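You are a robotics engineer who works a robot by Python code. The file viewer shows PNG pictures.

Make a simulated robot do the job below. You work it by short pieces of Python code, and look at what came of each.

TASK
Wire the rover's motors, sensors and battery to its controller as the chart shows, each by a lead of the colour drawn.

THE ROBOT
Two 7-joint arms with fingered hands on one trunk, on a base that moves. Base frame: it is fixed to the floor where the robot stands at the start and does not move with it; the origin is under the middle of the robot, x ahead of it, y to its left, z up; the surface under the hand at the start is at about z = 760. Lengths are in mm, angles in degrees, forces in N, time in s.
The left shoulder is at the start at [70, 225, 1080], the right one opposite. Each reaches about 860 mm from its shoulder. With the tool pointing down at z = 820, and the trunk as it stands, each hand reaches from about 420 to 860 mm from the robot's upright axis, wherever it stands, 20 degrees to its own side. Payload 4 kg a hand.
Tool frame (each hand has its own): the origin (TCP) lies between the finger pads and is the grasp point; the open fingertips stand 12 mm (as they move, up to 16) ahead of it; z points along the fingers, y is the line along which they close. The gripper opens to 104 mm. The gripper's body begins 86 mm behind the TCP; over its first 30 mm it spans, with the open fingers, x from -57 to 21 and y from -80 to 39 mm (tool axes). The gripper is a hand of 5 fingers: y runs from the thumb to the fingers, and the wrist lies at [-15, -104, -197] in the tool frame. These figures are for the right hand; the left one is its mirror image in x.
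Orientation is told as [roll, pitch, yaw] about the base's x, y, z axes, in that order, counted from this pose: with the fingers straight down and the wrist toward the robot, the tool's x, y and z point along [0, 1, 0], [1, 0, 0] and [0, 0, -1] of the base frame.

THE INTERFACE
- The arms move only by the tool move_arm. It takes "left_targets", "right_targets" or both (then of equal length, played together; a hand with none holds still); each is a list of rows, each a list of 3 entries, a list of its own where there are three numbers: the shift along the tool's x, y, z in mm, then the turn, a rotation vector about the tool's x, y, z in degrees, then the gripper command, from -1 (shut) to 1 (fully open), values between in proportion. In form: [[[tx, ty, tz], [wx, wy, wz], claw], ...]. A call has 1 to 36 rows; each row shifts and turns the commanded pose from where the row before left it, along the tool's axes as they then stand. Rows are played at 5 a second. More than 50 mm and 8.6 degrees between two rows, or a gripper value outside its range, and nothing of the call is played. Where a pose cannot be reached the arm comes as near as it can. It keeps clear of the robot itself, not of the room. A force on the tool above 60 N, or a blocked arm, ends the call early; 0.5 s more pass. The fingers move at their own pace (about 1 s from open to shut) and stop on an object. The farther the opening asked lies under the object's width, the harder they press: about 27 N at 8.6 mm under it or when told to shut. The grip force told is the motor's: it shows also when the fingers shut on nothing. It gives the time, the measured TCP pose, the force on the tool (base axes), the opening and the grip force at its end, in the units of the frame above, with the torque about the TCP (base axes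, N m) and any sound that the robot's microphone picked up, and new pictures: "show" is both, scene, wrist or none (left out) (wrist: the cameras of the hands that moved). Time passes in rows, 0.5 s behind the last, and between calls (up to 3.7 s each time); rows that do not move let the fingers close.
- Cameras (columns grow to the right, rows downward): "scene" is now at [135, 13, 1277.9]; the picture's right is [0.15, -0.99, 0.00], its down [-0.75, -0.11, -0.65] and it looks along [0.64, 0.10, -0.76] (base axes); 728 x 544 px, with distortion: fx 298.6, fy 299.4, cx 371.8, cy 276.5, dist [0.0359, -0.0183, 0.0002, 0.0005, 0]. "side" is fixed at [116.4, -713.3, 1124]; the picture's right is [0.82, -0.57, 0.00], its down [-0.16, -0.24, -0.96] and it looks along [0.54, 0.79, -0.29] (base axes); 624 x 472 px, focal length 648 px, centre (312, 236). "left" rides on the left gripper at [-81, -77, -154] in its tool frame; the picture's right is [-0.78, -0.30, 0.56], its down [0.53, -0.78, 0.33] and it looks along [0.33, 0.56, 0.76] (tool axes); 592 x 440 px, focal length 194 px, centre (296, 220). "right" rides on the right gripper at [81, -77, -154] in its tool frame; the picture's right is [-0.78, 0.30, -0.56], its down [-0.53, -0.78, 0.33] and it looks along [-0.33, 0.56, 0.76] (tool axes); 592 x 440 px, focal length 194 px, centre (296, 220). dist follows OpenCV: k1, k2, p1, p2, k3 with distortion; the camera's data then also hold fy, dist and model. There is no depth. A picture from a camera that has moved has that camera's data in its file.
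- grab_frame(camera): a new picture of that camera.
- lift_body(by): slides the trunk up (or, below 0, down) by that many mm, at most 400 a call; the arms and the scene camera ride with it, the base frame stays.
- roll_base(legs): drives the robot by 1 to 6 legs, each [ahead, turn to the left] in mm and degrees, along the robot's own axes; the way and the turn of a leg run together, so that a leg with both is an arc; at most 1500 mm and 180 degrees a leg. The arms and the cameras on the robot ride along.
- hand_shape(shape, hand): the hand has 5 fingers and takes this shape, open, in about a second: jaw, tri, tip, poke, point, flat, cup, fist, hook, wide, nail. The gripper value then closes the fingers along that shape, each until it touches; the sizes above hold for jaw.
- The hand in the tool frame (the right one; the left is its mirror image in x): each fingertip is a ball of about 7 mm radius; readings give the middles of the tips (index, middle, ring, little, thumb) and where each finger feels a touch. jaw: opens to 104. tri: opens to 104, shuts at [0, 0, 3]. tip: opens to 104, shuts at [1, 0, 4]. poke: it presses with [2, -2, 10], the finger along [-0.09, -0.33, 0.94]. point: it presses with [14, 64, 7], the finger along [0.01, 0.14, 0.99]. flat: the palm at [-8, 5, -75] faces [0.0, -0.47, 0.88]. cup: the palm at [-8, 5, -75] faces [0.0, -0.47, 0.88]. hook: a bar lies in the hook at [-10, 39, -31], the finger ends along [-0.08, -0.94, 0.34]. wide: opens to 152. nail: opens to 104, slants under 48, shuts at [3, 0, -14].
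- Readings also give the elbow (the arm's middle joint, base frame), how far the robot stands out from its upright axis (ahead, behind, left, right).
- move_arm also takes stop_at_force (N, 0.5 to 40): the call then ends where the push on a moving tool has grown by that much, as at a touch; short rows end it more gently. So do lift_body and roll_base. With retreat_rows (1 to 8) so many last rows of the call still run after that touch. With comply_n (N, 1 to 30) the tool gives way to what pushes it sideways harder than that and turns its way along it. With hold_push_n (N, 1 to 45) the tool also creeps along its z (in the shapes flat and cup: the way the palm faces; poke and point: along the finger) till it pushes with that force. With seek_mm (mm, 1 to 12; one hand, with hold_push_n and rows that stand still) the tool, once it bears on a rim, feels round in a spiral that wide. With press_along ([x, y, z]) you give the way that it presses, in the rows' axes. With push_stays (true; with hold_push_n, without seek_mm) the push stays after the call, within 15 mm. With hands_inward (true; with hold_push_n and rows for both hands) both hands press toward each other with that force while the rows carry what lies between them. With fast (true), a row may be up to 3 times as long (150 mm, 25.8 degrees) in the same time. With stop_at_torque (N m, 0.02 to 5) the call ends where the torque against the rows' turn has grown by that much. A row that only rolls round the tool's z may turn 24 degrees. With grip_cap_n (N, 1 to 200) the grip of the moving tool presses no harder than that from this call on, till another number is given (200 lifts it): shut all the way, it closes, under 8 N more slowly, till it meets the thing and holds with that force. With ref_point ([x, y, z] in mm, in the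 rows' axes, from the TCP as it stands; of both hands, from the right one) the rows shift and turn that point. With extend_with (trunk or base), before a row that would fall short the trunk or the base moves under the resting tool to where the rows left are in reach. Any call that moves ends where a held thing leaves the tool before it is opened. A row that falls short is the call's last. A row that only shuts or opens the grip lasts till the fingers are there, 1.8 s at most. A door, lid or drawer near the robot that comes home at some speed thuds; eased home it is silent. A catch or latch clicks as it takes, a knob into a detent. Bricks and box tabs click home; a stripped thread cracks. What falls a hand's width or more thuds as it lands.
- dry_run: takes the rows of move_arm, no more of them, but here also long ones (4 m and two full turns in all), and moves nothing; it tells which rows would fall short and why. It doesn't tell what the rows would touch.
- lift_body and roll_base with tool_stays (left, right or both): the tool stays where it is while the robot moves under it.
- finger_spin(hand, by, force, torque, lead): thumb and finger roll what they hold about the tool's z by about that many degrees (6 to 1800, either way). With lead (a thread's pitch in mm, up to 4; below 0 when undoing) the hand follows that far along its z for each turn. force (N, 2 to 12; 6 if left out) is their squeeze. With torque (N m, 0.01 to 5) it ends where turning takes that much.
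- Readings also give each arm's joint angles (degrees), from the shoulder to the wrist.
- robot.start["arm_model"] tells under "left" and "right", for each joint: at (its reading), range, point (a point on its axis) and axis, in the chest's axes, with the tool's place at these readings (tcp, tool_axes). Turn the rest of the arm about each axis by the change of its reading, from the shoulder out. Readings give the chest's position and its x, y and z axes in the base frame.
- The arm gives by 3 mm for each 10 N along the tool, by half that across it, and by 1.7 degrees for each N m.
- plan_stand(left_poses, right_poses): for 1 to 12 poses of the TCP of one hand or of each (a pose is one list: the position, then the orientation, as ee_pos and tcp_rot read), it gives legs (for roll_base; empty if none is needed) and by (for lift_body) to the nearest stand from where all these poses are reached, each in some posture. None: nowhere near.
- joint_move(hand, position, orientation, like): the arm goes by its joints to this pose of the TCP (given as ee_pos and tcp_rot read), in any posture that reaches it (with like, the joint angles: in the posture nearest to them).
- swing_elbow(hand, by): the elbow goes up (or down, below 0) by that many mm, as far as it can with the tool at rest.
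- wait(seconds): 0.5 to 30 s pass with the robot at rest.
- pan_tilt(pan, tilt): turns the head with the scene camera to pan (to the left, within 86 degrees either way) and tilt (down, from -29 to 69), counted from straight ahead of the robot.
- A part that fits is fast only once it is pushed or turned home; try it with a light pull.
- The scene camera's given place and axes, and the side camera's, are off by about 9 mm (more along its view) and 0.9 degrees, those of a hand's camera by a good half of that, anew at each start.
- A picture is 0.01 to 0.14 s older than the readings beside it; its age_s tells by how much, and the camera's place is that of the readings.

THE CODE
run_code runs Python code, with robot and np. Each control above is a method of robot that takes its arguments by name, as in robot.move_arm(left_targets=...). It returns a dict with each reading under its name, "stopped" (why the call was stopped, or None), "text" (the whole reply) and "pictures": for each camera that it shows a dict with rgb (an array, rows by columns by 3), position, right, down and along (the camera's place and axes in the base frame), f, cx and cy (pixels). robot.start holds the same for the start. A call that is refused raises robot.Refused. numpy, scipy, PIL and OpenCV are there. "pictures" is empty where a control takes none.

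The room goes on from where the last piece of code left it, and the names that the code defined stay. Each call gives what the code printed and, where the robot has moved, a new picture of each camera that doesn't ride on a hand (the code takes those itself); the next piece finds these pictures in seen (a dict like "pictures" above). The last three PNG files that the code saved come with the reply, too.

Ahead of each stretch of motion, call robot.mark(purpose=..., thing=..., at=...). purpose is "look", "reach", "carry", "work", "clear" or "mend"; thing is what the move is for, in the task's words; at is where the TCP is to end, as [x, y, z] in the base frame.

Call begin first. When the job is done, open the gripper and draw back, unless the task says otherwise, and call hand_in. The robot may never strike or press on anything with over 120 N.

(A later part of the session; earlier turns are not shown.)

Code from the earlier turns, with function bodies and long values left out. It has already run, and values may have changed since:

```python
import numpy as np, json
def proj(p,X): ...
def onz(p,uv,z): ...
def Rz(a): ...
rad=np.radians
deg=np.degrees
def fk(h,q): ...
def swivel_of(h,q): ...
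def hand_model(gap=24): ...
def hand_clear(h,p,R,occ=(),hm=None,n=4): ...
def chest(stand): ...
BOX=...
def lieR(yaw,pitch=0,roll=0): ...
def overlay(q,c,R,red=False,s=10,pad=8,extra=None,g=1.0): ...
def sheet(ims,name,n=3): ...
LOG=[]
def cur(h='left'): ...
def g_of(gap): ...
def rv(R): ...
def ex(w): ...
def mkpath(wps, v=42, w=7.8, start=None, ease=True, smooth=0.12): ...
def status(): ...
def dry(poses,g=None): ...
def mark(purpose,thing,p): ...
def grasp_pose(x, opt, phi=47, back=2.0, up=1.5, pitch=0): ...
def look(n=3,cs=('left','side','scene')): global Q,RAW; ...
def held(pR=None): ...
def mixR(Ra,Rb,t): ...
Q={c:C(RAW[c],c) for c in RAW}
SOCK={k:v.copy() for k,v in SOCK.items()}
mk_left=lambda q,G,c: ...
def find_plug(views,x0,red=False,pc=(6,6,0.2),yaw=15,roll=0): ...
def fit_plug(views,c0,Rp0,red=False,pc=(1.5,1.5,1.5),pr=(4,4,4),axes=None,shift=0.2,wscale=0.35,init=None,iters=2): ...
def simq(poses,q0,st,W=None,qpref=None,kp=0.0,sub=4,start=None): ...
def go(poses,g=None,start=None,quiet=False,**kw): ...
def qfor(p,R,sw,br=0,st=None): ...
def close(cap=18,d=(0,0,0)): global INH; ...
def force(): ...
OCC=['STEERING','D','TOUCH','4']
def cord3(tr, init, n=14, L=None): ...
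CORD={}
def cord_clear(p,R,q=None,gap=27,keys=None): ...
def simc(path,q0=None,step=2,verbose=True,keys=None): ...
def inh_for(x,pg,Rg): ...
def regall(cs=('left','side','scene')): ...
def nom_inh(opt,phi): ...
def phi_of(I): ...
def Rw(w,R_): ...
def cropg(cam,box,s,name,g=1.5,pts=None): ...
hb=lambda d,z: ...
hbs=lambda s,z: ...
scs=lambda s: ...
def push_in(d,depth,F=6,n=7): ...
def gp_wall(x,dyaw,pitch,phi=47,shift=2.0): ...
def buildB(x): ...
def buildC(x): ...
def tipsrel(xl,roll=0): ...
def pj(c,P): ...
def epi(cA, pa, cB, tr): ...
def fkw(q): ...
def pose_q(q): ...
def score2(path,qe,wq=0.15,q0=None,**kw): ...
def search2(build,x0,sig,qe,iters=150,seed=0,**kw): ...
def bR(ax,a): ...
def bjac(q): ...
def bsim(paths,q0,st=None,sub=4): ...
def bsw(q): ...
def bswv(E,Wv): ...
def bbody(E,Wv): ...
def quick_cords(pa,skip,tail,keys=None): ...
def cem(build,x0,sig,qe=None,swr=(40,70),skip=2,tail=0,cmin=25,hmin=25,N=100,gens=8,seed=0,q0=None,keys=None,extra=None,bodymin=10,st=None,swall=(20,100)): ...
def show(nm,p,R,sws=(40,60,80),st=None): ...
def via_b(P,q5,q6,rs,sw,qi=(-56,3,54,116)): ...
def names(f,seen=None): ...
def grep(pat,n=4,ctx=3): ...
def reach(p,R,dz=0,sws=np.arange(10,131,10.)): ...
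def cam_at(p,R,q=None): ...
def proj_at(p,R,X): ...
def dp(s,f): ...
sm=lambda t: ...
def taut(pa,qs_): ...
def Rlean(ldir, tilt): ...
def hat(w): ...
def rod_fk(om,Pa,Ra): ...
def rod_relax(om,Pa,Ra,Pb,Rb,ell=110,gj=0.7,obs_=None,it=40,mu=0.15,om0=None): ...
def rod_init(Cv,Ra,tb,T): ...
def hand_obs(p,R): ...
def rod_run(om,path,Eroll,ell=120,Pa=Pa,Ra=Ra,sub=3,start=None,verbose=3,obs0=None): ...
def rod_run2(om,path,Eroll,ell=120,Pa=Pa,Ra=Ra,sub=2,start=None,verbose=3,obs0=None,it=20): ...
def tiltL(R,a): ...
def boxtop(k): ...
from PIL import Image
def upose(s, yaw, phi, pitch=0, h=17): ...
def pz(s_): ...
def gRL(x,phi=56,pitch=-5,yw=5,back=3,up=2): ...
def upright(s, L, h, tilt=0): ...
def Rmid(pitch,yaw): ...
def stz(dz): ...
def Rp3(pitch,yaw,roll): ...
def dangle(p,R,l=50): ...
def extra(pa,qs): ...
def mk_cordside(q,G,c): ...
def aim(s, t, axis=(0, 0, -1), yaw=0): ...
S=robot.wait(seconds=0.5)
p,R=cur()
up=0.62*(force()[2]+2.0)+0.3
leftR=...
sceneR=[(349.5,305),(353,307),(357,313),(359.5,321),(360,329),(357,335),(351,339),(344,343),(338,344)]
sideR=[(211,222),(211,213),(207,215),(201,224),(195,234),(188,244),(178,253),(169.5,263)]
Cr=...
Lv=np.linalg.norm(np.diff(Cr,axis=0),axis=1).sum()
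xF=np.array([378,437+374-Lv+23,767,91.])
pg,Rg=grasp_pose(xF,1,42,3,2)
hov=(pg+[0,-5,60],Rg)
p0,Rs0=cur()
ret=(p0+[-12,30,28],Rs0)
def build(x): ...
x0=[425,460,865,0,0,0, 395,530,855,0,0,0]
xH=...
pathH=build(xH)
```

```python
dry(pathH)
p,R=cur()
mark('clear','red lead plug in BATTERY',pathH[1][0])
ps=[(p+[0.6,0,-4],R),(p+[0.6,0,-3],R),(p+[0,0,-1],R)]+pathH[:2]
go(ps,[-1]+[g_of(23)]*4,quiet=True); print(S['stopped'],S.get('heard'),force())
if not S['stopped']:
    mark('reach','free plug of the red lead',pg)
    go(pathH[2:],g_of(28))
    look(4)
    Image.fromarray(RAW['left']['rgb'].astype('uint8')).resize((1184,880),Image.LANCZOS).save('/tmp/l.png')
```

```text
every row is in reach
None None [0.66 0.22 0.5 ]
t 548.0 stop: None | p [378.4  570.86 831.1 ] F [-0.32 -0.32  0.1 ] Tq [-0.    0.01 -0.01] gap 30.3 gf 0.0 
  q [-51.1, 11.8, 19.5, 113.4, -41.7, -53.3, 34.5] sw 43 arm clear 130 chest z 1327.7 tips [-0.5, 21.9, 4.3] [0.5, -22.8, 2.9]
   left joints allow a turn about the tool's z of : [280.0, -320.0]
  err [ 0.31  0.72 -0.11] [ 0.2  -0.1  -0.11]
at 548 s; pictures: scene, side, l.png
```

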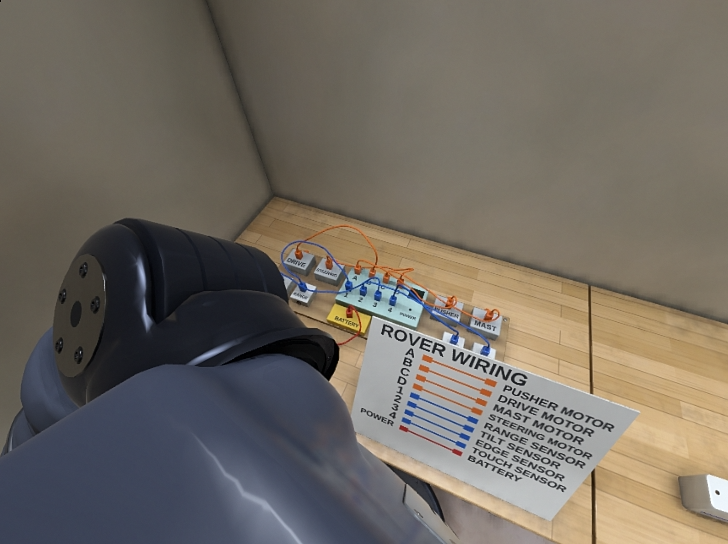

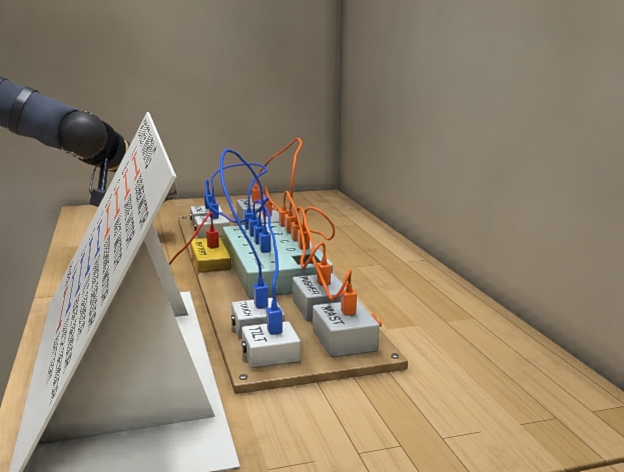

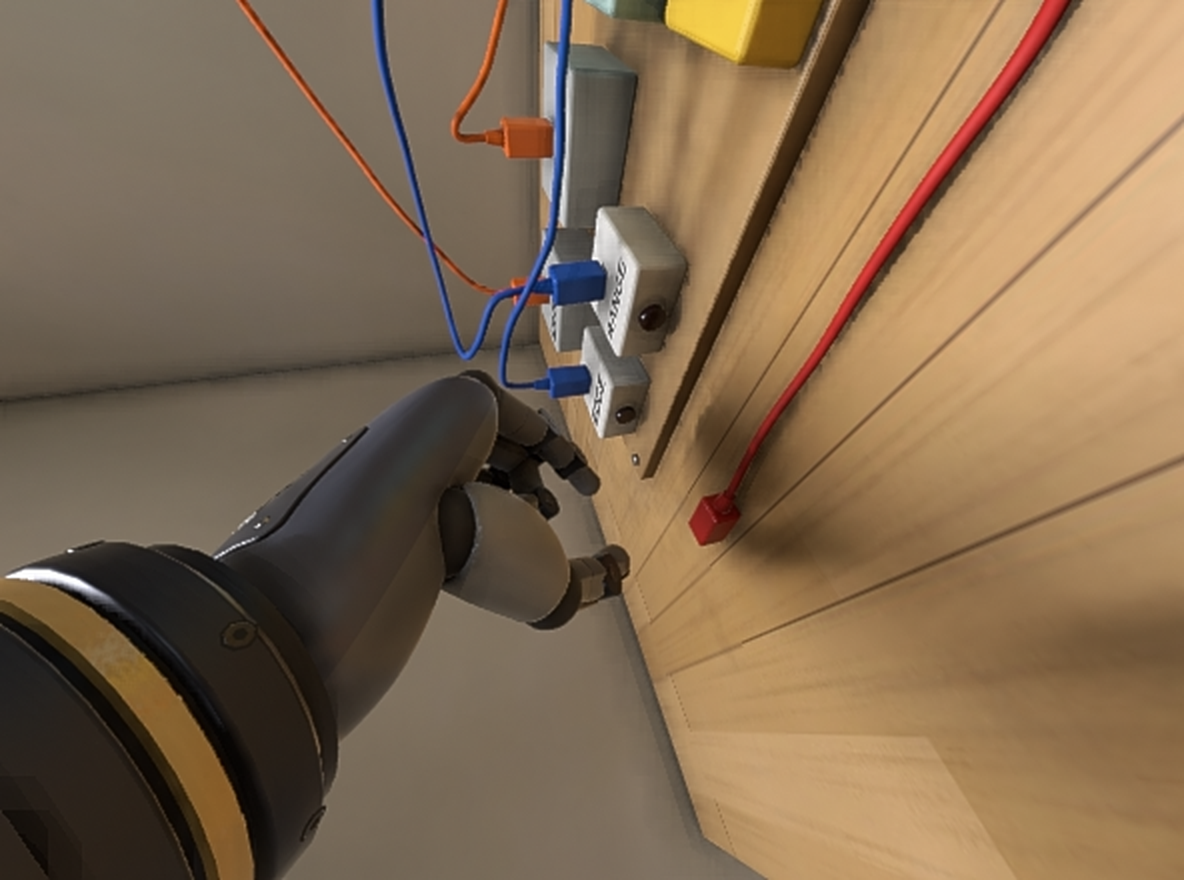

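```python
c_=onz(Q['left'],(357,259.5),767); print(c_)
x=find_plug([(Q['left'],mk_left)],np.r_[c_[:2],767,108.],red=True); print(x,fit_plug.cost)
sheet([overlay(Q['left'],x[:3],lieR(x[3]),True,pad=14,g=1.8)],'a.png')
cropg('left',(335,232,385,282),18,'/tmp/b.png',1.8)
print([onz(Q['left'],np.array(px)/2,z).round() for px,z in (((730,492),767),((755,443),764),((800,378),762),((880,255),762),((960,140),762),((1050,10),762))])
```

```text
[365.2  579.65 767.  ]
[366.08 580.75 766.98  95.29] 32.62541173601029
[array([368., 555., 767.]), array([375., 526., 764.]), array([378., 490., 762.]), array([381., 446., 762.]), array([381., 420., 762.]), array([382., 401., 762.])]
at 548 s; pictures: a.png, b.png
```

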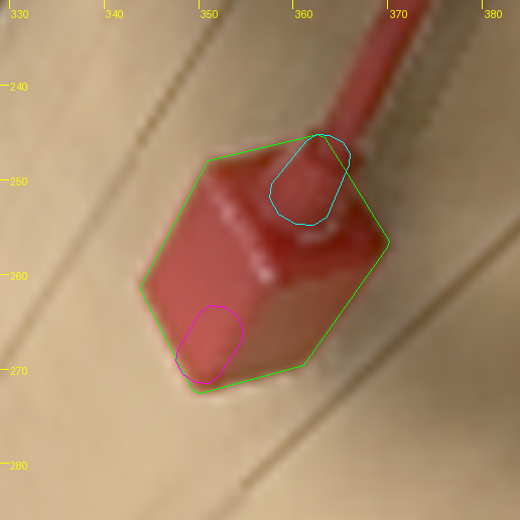

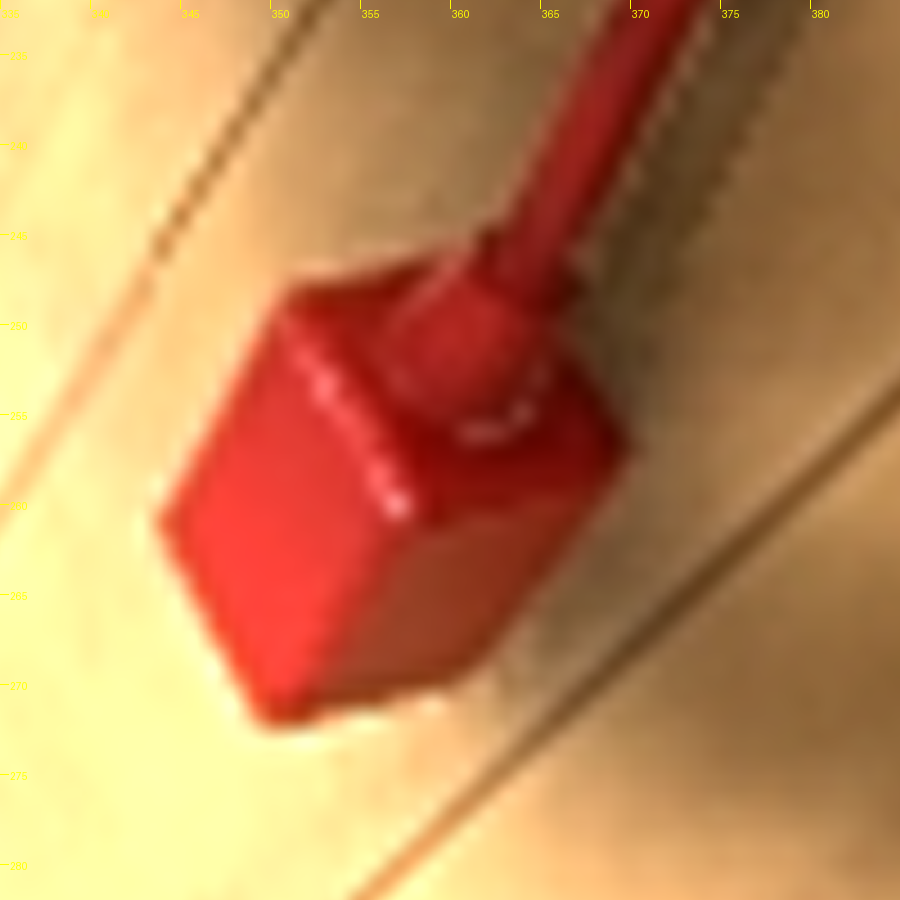

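```python
xF=x.copy()
tail=np.array([[381,446,762],[378,490,762],[375,526,764],[368.5,557.8,767]])
Cv=np.vstack([Cr[:-3],tail]); print('len',np.linalg.norm(np.diff(Cv,axis=0),axis=1).sum()); CORD['R']=np.vstack([Cr[:-3]]+[np.linspace(a,b,8) for a,b in zip(tail[:-1],tail[1:])])
def boxsph(b,r=9,sp=11):
    c,h=b; g=[np.linspace(-max(h[i]-r,0),max(h[i]-r,0),max(1,int(2*max(h[i]-r,0)/sp)+2)) for i in range(3)]
    G=np.array(np.meshgrid(*g)).reshape(3,-1).T; keep=(G[:,2]>=g[2][-1]-1e-6)|(np.abs(G[:,0])>=g[0][-1]-1e-6)|(np.abs(G[:,1])>=g[1][-1]-1e-6)
    return c+G[keep]
SP=np.vstack([boxsph(BOX[k]) for k in ('ctl','bat','RANGE_m','STEERING_m','PUSHER_m','TOUCH_m')]+[SOCK[s]+np.array([[0,0,8],[0,0,20]]) for s in OCC if s!='BATTERY'])
hard=[(np.array([[400,400,760-1e5]]),np.array([1e5]),1e-3),(SP,np.full(len(SP),9.),5e-4)]
def dens(Cv,d=3.): 
    s=np.r_[0,np.cumsum(np.linalg.norm(np.diff(Cv,axis=0),axis=1))]; t=np.arange(0,s[-1],d); return np.array([np.interp(t,s,Cv[:,i]) for i in range(3)]).T
PaR=SOCK['BATTERY']+[0,0,37]; yb=20.
RaR=np.array([[0,0,1.],[np.cos(rad(yb)),np.sin(rad(yb)),0],[-np.sin(rad(yb)),np.cos(rad(yb)),0]]).T; print(np.linalg.det(RaR))
Rb=lieR(xF[3]); Pb=xF[:3]-Rb[:,0]*23
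om,P,Rr=rod_init(Cv,RaR,Rb[:,0],0); E=Rb.T@Rr; r0=deg(np.arctan2(E[2,1],E[1,1])); print('roll by transport',r0)
res={}
for ell in (90,120):
  for k in range(-3,3):
    T=(-r0)%90+90*k; om,P,Rr=rod_init(Cv,RaR,Rb[:,0],T); Er=Rb.T@Rr
    om2,P2,fe=rod_relax(om,PaR,RaR,Pb,Rr,ell,obs_=hard,it=150); res[ell,k]=(om2,Er)
    print(ell,round(T),'dev',np.linalg.norm(P2-P,axis=1).max().round(),'F',round(fe,2),P2[[3,6,9,12]].round().tolist())
print(P[[3,6,9,12]].round().tolist())
```

```text
len 375.3025248555683
1.0
roll by transport -51.75635953824105
90 -218 dev 44.0 F 0.33 [[438.0, 349.0, 865.0], [397.0, 335.0, 852.0], [371.0, 345.0, 816.0], [363.0, 376.0, 782.0]]
90 -128 dev 54.0 F 0.31 [[438.0, 353.0, 866.0], [394.0, 342.0, 858.0], [365.0, 351.0, 824.0], [354.0, 379.0, 789.0]]
90 -38 dev 61.0 F 0.33 [[437.0, 356.0, 867.0], [393.0, 348.0, 862.0], [361.0, 356.0, 830.0], [348.0, 382.0, 794.0]]
90 52 dev 68.0 F 0.39 [[438.0, 358.0, 868.0], [393.0, 354.0, 865.0], [359.0, 361.0, 835.0], [343.0, 385.0, 799.0]]
90 142 dev 73.0 F 0.46 [[438.0, 360.0, 868.0], [393.0, 358.0, 868.0], [357.0, 366.0, 840.0], [340.0, 388.0, 803.0]]
90 232 dev 78.0 F 0.54 [[439.0, 362.0, 869.0], [393.0, 363.0, 871.0], [357.0, 370.0, 843.0], [338.0, 390.0, 806.0]]
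120 -218 dev 66.0 F 0.62 [[440.0, 355.0, 869.0], [396.0, 347.0, 870.0], [362.0, 356.0, 840.0], [350.0, 383.0, 805.0]]
120 -128 dev 77.0 F 0.53 [[441.0, 358.0, 871.0], [397.0, 354.0, 877.0], [360.0, 364.0, 851.0], [344.0, 388.0, 816.0]]
120 -38 dev 87.0 F 0.55 [[442.0, 360.0, 872.0], [398.0, 360.0, 883.0], [359.0, 370.0, 862.0], [340.0, 394.0, 827.0]]
120 52 dev 98.0 F 0.64 [[444.0, 362.0, 873.0], [401.0, 365.0, 889.0], [361.0, 377.0, 872.0], [339.0, 400.0, 838.0]]
120 142 dev 111.0 F 0.78 [[446.0, 364.0, 874.0], [406.0, 369.0, 895.0], [364.0, 384.0, 884.0], [340.0, 407.0, 852.0]]
120 232 dev 127.0 F 0.95 [[450.0, 365.0, 875.0], [414.0, 374.0, 903.0], [373.0, 393.0, 899.0], [347.0, 418.0, 870.0]]
[[450.0, 336.0, 853.0], [422.0, 314.0, 823.0], [396.0, 335.0, 792.0], [385.0, 372.0, 767.0]]
at 548 s; pictures: none, as the robot has not moved
```

```python
regall(('side','scene'))
pts=np.vstack([proj(Q['side'],Cv_[::2]) for k,Cv_ in CORD.items() if k in '24CA'])
cropg('side',(190,130,400,330),5,'/tmp/a.png',1.2,pts=pts)
pts=np.vstack([proj(Q['scene'],Cv_[::2]) for k,Cv_ in CORD.items() if k in '24CA'])
cropg('scene',(330,240,510,370),7,'/tmp/b.png',1.2,pts=pts)
print(dens(CORD['2'],15).round().tolist())
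INH=nom_inh(1,44); INH=(INH[0]+INH[1][:,0]*1.5,INH[1])
for L in (-25,-15,-5,5):
    p_,R_=upright('POWER',L,0); print(L,p_.round(),reach(p_,R_,90),hand_clear('left',p_,R_,OCC,hand_model(12),3)[1:],cord_clear(p_,R_,qfor(p_,R_,55),12)[:4])
```

```text
no sockets
[[528.0, 352.0, 849.0], [528.0, 349.0, 863.0], [530.0, 338.0, 873.0], [529.0, 324.0, 878.0], [527.0, 310.0, 881.0], [529.0, 295.0, 882.0], [531.0, 280.0, 879.0], [531.0, 266.0, 875.0], [530.0, 251.0, 873.0], [528.0, 236.0, 872.0], [525.0, 222.0, 873.0], [522.0, 207.0, 875.0], [519.0, 192.0, 876.0], [516.0, 178.0, 874.0], [514.0, 163.0, 871.0], [513.0, 149.0, 866.0], [511.0, 134.0, 864.0], [509.0, 120.0, 863.0], [507.0, 105.0, 864.0], [504.0, 90.0, 865.0], [501.0, 75.0, 865.0], [498.0, 61.0, 864.0], [494.0, 46.0, 862.0], [489.0, 33.0, 859.0], [485.0, 21.0, 851.0]]
Traceback (most recent call last):
  File "code422", line 9, in <module>
    p_,R_=upright('POWER',L,0); print(L,p_.round(),reach(p_,R_,90),hand_clear('left',p_,R_,OCC,hand_model(12),3)[1:],cord_clear(p_,R_,qfor(p_,R_,55),12)[:4])
                                                                                                                                      ~~~~^^^^^^^^^^
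  File "code54", line 3, in qfor
    st=st or stand_of(S); c,Rc=chest(st); return ik('left',Rc.T@(p-c),Rc.T@R,np.array([rad(sw)]))[0][0,br]
                                                 ~~~~~~~~~~~~~~~~~~~~~~~~~~~~~~~~~~~~~~~~~~~~~~~~^^^
TypeError: 'NoneType' object is not subscriptable
at 548 s; pictures: a.png, b.png
```

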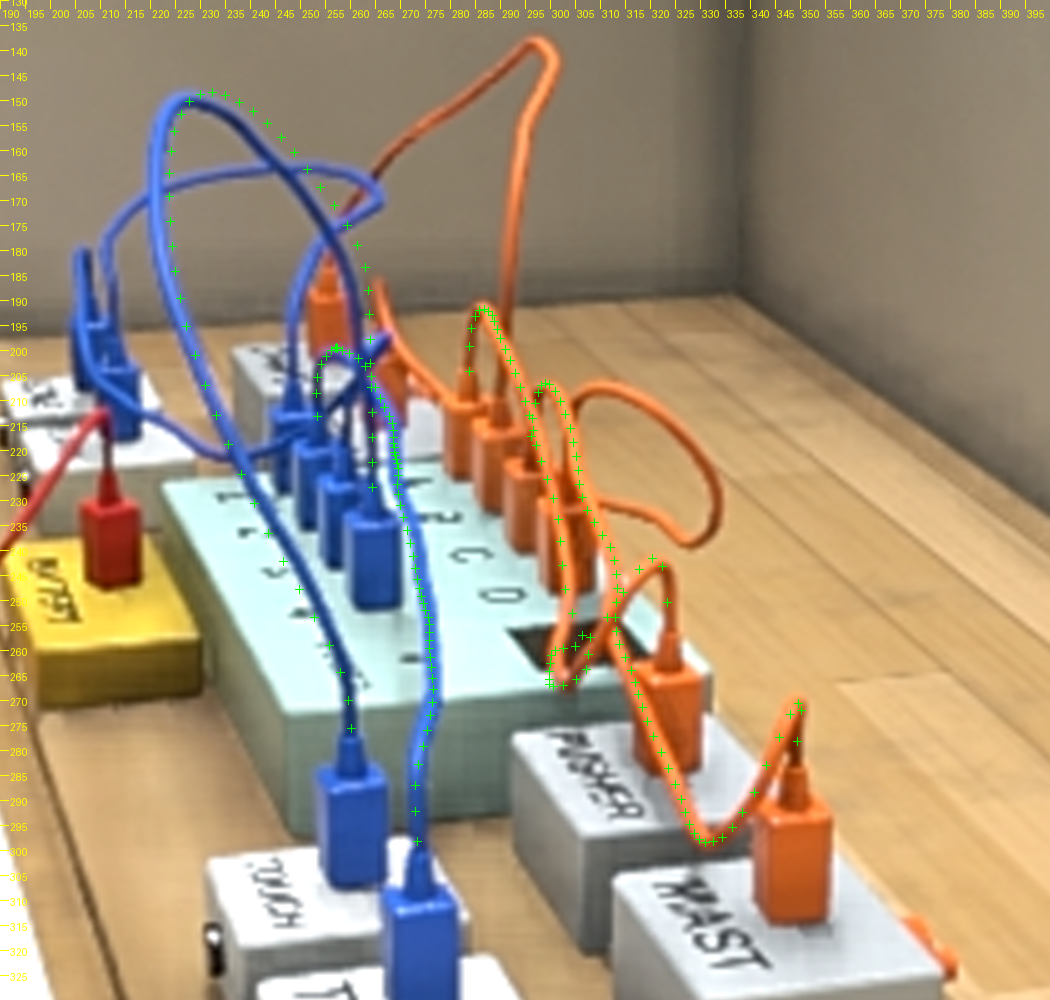

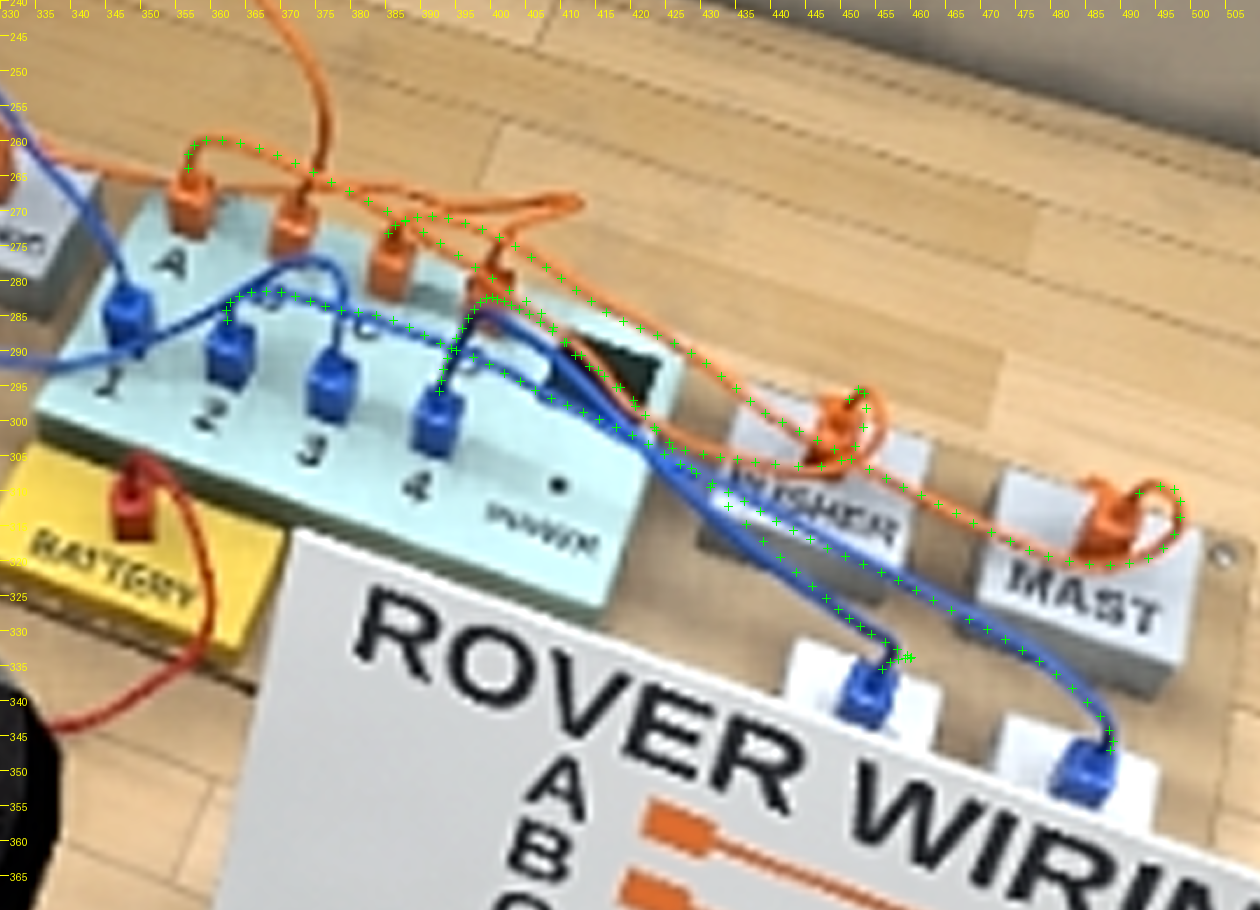

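```python
KEYS=[k for k in CORD if k!='R']
for phi in (42,48):
  INH=nom_inh(1,phi); INH=(INH[0]+INH[1][:,0]*1.5,INH[1])
  for dz in (90,30):
    for L in (-20,-10,0,10):
        p_,R_=upright('POWER',L,0); r_=reach(p_,R_,dz)
        if r_ in('out','-'): print(phi,dz,L,r_); continue
        q_=qfor(p_,R_,55,st=stz(dz)); c,Rc=chest(stz(dz)); _,_,sh,e,w=fk('left',q_); fo=(e+(w-e)*np.linspace(0,1,12)[:,None])@Rc.T+c
        print(phi,dz,L,r_,'q4',round(q_[3]),hand_clear('left',p_,R_,OCC,hand_model(12),3)[1:],cord_clear(p_,R_,None,12,KEYS)[:3],'forearm-B',round(np.linalg.norm(fo[:,None]-CORD['B'],axis=-1).min()-44))
```

```text
42 90 -20 10-120 [106, -99, -84] q4 22 [(19.4, 'curled', 'ctl'), (19.8, 'fingers', 'ctl')] [(-7, 'C', 'curled'), (10, 'D', 'fingers'), (14, 'A', 'curled')] forearm-B 63
42 90 -10 10-120 [112, -93, -75] q4 33 [(18.0, 'curled', 'ctl'), (19.8, 'fingers', 'ctl')] [(-5, 'C', 'curled'), (5, 'D', 'fingers'), (19, '2', 'fingers')] forearm-B 38
42 90 0 10-110 [106, -89, -66] q4 42 [(17.4, 'curled', 'ctl'), (19.6, 'fingers', 'plug4')] [(-9, 'C', 'curled'), (3, 'D', 'fingers'), (13, 'A', 'curled')] forearm-B 16
42 90 10 10-110 [109, -82, -59] q4 50 [(17.1, 'fingers', 'plug4'), (17.4, 'curled', 'ctl')] [(-5, 'C', 'curled'), (2, 'B', 'wrist'), (2, 'D', 'palm')] forearm-B -2
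42 30 -20 50-120 [128, -92, -74] q4 47 [(19.4, 'curled', 'ctl'), (19.8, 'fingers', 'ctl')] [(-7, 'C', 'curled'), (10, 'D', 'fingers'), (14, 'A', 'curled')] forearm-B 37
42 30 -10 30-110 [114, -93, -63] q4 52 [(18.0, 'curled', 'ctl'), (19.8, 'fingers', 'ctl')] [(-5, 'C', 'curled'), (5, 'D', 'fingers'), (19, '2', 'fingers')] forearm-B 19
42 30 0 20-110 [117, -86, -57] q4 58 [(17.4, 'curled', 'ctl'), (19.6, 'fingers', 'plug4')] [(-9, 'C', 'curled'), (3, 'D', 'fingers'), (13, 'A', 'curled')] forearm-B 5
42 30 10 10-110 [110, -83, -48] q4 65 [(17.1, 'fingers', 'plug4'), (17.4, 'curled', 'ctl')] [(-5, 'C', 'curled'), (2, 'B', 'wrist'), (2, 'D', 'palm')] forearm-B -8
48 90 -20 out
48 90 -10 out
48 90 0 10-110 [107, -96, -70] q4 26 [(10.5, 'tips', 'ctl'), (19.0, 'fingers', 'ctl')] [(-5, 'C', 'curled'), (-5, 'D', 'fingers'), (10, 'A', 'curled')] forearm-B 17
48 90 10 10-100 [112, -88, -61] q4 39 [(10.5, 'tips', 'ctl'), (15.3, 'curled', 'plugD')] [(-2, 'C', 'curled'), (-2, 'D', 'fingers'), (3, 'A', 'curled')] forearm-B -9
48 30 -20 60-120 [128, -100, -75] q4 34 [(12.7, 'curled', 'ctl'), (16.3, 'curled', 'PUSHER_m')] [(-5, 'C', 'curled'), (8, 'D', 'fingers'), (10, 'A', 'curled')] forearm-B 41
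48 30 -10 40-110 [124, -96, -66] q4 42 [(11.3, 'curled', 'ctl'), (19.0, 'fingers', 'ctl')] [(-9, 'C', 'curled'), (-1, 'D', 'fingers'), (15, 'A', 'curled')] forearm-B 18
48 30 0 30-110 [119, -91, -58] q4 49 [(10.5, 'tips', 'ctl'), (19.0, 'fingers', 'ctl')] [(-5, 'C', 'curled'), (-5, 'D', 'fingers'), (10, 'A', 'curled')] forearm-B -3
48 30 10 20-100 [113, -88, -50] q4 57 [(10.5, 'tips', 'ctl'), (15.3, 'curled', 'plugD')] [(-2, 'C', 'curled'), (-2, 'D', 'fingers'), (3, 'A', 'curled')] forearm-B -20
at 548 s; pictures: none, as the robot has not moved
```

```python
for phi in (30,35,40):
    p_,R_=upose('B',270,phi,0,17); print('B',phi,reach(p_,R_,45),hand_clear('left',p_,R_,[o for o in OCC if o!='B'],hand_model(22),2),cord_clear(p_,R_,None,22,KEYS)[:3])
st2=stz(45)
pg,Rg=grasp_pose(xF,1,42,3,2); print(hand_clear('left',pg,Rg,OCC,hand_model(28),3))
INH=inh_for(xF,pg,Rg); print(INH[0],phi_of(INH))
qp=qfor(pg,Rg,42,st=st2); print(qp)
hp,hR=upright('POWER',-6,70); hovP=(hp+[26,0,0],hR); print(hovP[0],cord_clear(*hovP,None,12,KEYS)[:3])
def Rq(pitch,yaw,roll): 
    a=lieR(xF[3]); return Rz(np.array(rad(yaw)))@ex(a[:,1]*rad(pitch))@ex(a[:,0]*rad(roll))@Rg
print(deg(rv(Rq(90,-101,0)@hR.T)))
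def build(x):
    W=[(pg+[0,-3,35],Rg),(np.array(x[0:3]),Rq(*x[3:6])),(np.array(x[6:9]),Rq(*x[9:12])),(np.array(x[12:15]),Rq(*x[15:18])),hovP]
    return mkpath(W,start=(pg,Rg))
def extra(pa,qs):
    c=0
    for p_,R_ in pa:
        cc,Rp_=held((p_,R_)); d=np.linalg.norm(cc-Rp_[:,0]*23-PaR); c=max(c,d-290)
        tip=cc+Rp_[:,0]*23; c=max(c,22-min(np.linalg.norm(CORD[k]-tip,axis=1).min() for k in KEYS))
    return c*0.5
x0=[400,520,900, 35,-5,0, 480,420,960, 70,-35,0, 548,300,950, 85,-80,0]
xP=cem(build,x0,[20,20,20,12,12,10]*3,qe=[0,0,0,0,115],swr=(45,75),skip=2,tail=0,cmin=20,hmin=28,N=160,gens=12,q0=qp,keys=KEYS,extra=extra,st=st2,swall=(25,100))
pathP=build(xP); qs=simq(pathP,qp,st2)
for i in range(0,len(pathP),2): print(i,pathP[i][0].round(),'sw',round(deg(swivel_of('left',qs[i]))),qs[i].round(),held(pathP[i])[1][:,0].round(2),cord_clear(*pathP[i],None,12,KEYS)[0])
```

```text
B 30 20-110 [112, -91, -80] [(6.0, 'fingers', 'plugC'), (6.5, 'tips', 'plugC')] [(-4, 'D', 'tips'), (7, 'A', 'fingers'), (9, 'B', 'flange')]
B 35 20-110 [113, -97, -82] [(6.0, 'fingers', 'plugC'), (6.5, 'tips', 'plugC')] [(-4, 'D', 'tips'), (11, 'A', 'fingers'), (11, 'B', 'fingers')]
B 40 out [(5.8, 'fingers', 'plugC'), (6.5, 'fingers', 'plugA')] [(-4, 'D', 'tips'), (12, 'B', 'fingers'), (14, 'C', 'fingers')]
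[(9.0, 'fingers', 'table'), (29.7, 'cam', 'table'), (30.5, 'curled', 'table')]
[ 1.26 -1.3   6.2 ] 42.0
[-49.97  11.95  18.11 110.79 -42.71 -56.51  38.54]
[556.79 217.24 901.25] [(30, '2', 'tips'), (33, '4', 'tips'), (33, 'D', 'fingers')]
[0.   0.   0.29]
20.0 {'n': 20, 'jm': 7, 'sw': 46, 'swr': (44, 61), 'room': 80, 'body': 49, 'cord': 27, 'hand': 52, 'dq': 13, 'q': [36.0, 40.0, -27.0, 56.0, 97.0, -105.0, -53.0]} [398. 487. 869.  22.  -2.  13. 515. 403. 961.  45. -30.  21. 574. 317. 975.  70. -70.   1.]
0 [367. 574. 796.] sw 44 [-52.  12.  19. 116. -40. -59.  36.] [-0.09  1.    0.  ] (59, '3', 'palm')
2 [377. 537. 841.] sw 51 [-57.  19.  24. 130. -15. -67.  26.] [-0.07  0.98 -0.19] (59, '3', 'curled')
4 [402. 482. 874.] sw 52 [-53.  28.  29. 136.  10. -76.  21.] [-0.04  0.92 -0.4 ] (60, '3', 'tips')
6 [445. 449. 916.] sw 55 [-50.  40.  38. 135.  34. -78.  12.] [ 0.12  0.84 -0.52] (72, '1', 'curled')
8 [496. 419. 952.] sw 56 [-44.  51.  41. 127.  56. -78.   2.] [ 0.24  0.72 -0.65] (60, '1', 'tips')
10 [532. 385. 966.] sw 58 [-35.  59.  36. 116.  75. -75. -10.] [ 0.32  0.55 -0.77] (48, 'B', 'curled')
12 [563. 350. 973.] sw 61 [-21.  66.  22. 103.  93. -72. -23.] [ 0.33  0.34 -0.88] (37, 'B', 'tips')
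14 [574. 311. 975.] sw 58 [ -0.  64.   3.  91. 104. -78. -35.] [ 0.29  0.13 -0.95] (47, 'B', 'tips')
16 [572. 271. 954.] sw 51 [ 22.  55. -14.  78. 102. -92. -41.] [ 0.17  0.06 -0.98] (48, '4', 'tips')
18 [561. 227. 912.] sw 46 [  34.   43.  -25.   60.   98. -103.  -50.] [ 0.03  0.01 -1.  ] (29, '4', 'tips')
at 548 s; pictures: none, as the robot has not moved
```

```python
mark('reach','free plug of the red lead',pg)
go(mkpath([(pg+[0,0,57],Rg)],v=12,w=4),g_of(28),quiet=True)
S=robot.lift_body(by=-45); LOG.append(S); status()
look(3); x=find_plug([(Q['left'],mk_left)],xF,red=True); print(x); print(tipsrel(x))
cropg('left',(250,200,400,320),6,'/tmp/a.png',1.6)
```

```text
t 550.0 stop: None | p [367.01 575.59 784.8 ] F [-0.63 -0.   -0.5 ] Tq [ 0.01  0.01 -0.01] gap 30.3 gf 0.1 
  q [-51.5, 13.4, 18.0, 113.3, -41.0, -58.3, 38.1] sw 44 arm clear 118 chest z 1283.3 tips [-0.5, 21.9, 4.3] [0.5, -22.8, 2.9]
[368.12 582.53 767.15  95.85]
[array([ -4.2, -20.1,  14.3]), array([-4. , 24.6, 16.2])]
at 550 s; pictures: scene, side, a.png
```

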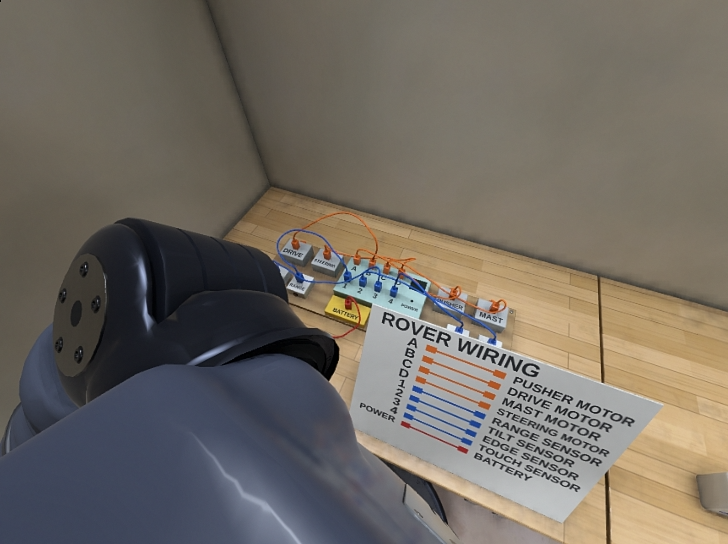

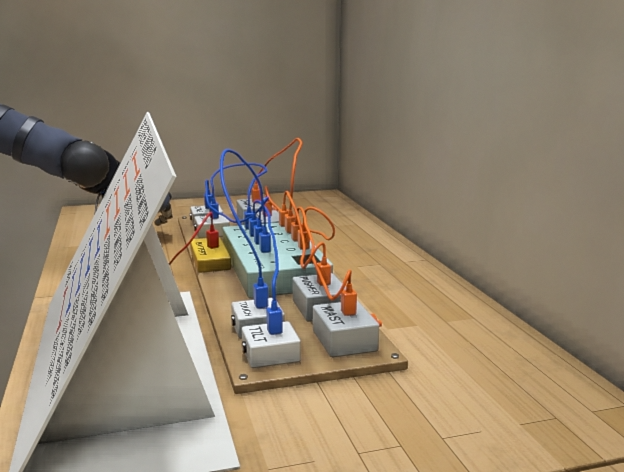

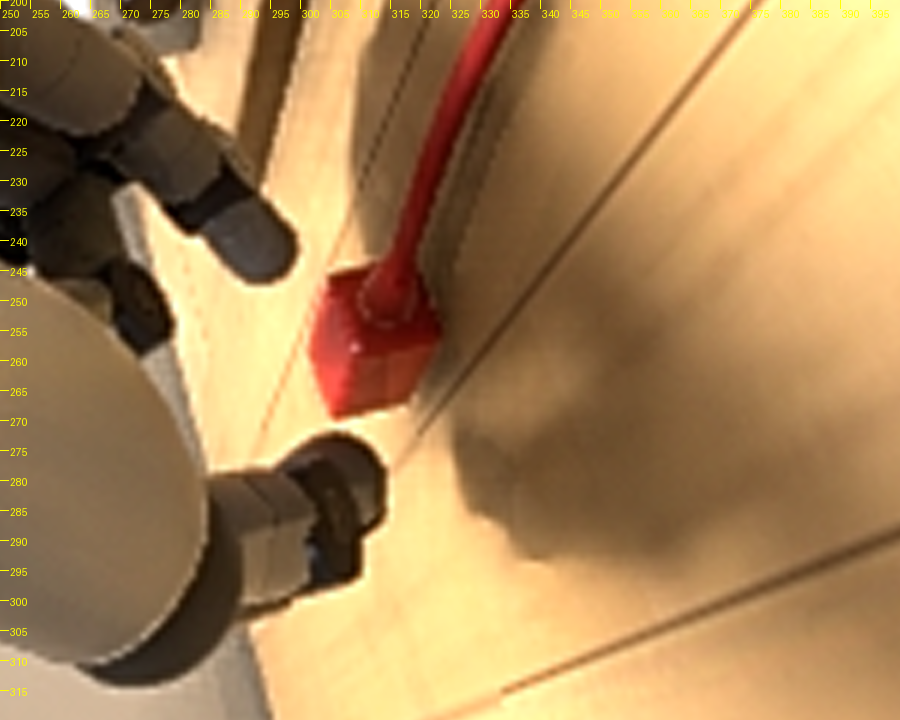

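```python
push_in((1.3,0.4),15.5,F=2.5,n=6)
look(3,('left',)); x=find_plug([(Q['left'],mk_left)],np.array([367,581.3,767,95.5]),red=True,pc=(1.2,1.2,1.0)); print(x); print(tipsrel(x))
cropg('left',(265,215,345,300),10,'/tmp/a.png',1.6)
```

```text
t 552.0 stop: stopped in row 6 (left hand): the force on the tool changed by as much as was asked; the commanded pose now lies on the row's line, as far along as the tool got | p [369.13 575.25 771.2 ] F [-0.28 -0.1   0.8 ] Tq [ 0.01  0.   -0.02] gap 26.4 gf 6.7 
  q [-49.8, 13.0, 17.3, 110.2, -42.5, -57.1, 39.2] sw 43 arm clear 103 chest z 1283.3 tips [-1.0, 13.7, 1.7] [0.1, -15.2, 1.5]
   left_touch : [[-0.8, 10.4, 3.9], None, None, None, [-0.9, -8.1, 2.3]]
   left joints allow a turn about the tool's z of : [270.0, -200.0]
   stopped in row 6 (left hand) : the force on the tool changed by as much as was asked; the commanded pose now lies on the row's line, as far along as the tool got
  err [ 0.82 -0.75  1.9 ] [0. 0. 0.]
[367.61 581.04 767.24  96.98]
[array([ -5.8, -14.5,   2. ]), array([-4.3, 14.3,  3.1])]
at 552 s; pictures: scene, side, a.png
```

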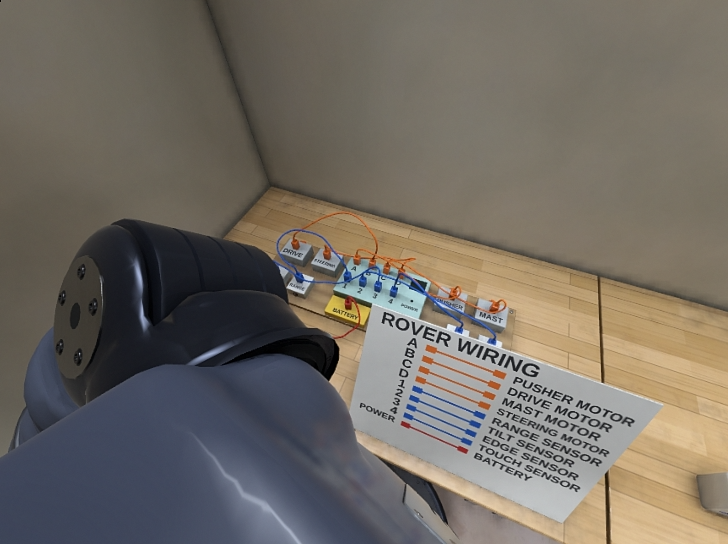

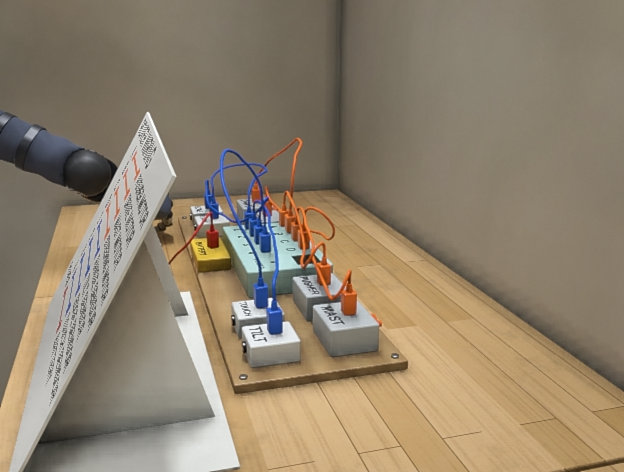

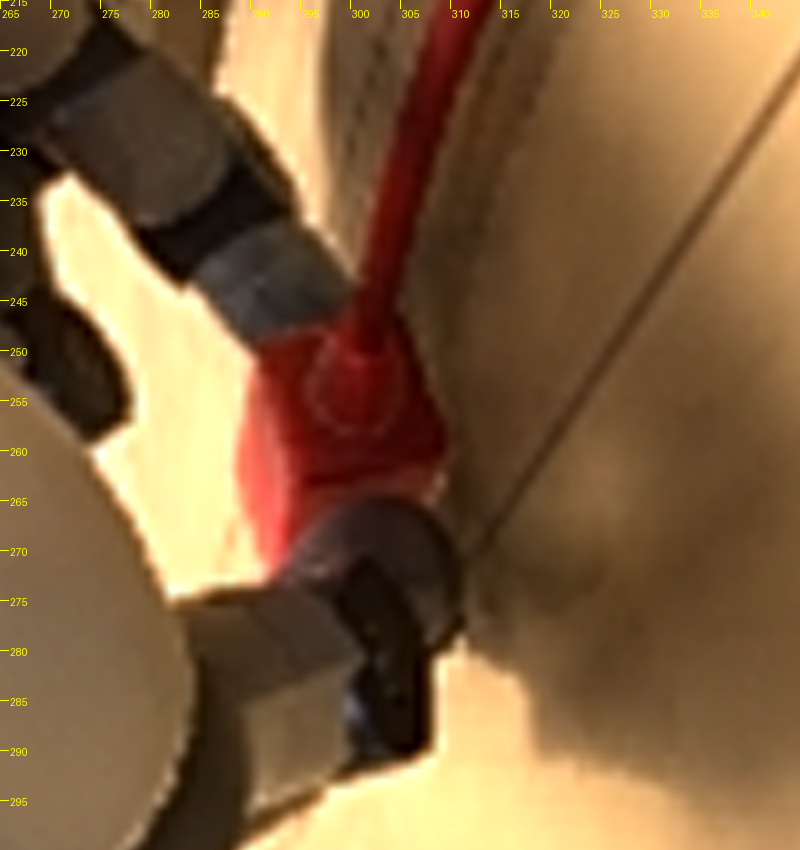

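```python
PICK=(x.copy(),1,*cur())
close(18,(0.0,0.5,0.8))
print(tipsrel(x), phi_of(INH))
look(3,('left',))
cropg('left',(265,215,345,300),10,'/tmp/a.png',1.6)
```

```text
t 553.0 stop: None | p [366.66 575.69 770.5 ] F [ 0.6  -0.85  0.7 ] Tq [-0.03 -0.02 -0.03] gap 16.5 gf 8.0 
  q [-50.0, 12.9, 17.4, 110.4, -42.5, -57.0, 39.3] sw 43 arm clear 104 chest z 1283.3 tips [-0.9, 13.3, 3.4] [-0.3, -13.4, 1.9]
   left_mean force : [0.4, -0.26, 0.76]
   left_touch : [[-0.9, 7.9, 2.8], None, None, None, [0.1, -7.6, 1.6]]
   right_mean force : [-0.32, -0.04, -0.09]
   left joints allow a turn about the tool's z of : [270.0, -200.0]
  err [-2.47 -0.06 -1.5 ] [0. 0. 0.]
in hand [ 1.84 -1.3   5.41]
[array([ -3.7, -11.8,   0.3]), array([-3.5, 14.9,  1.8])] 41.99340703820855
at 553 s; pictures: scene, side, a.png
```

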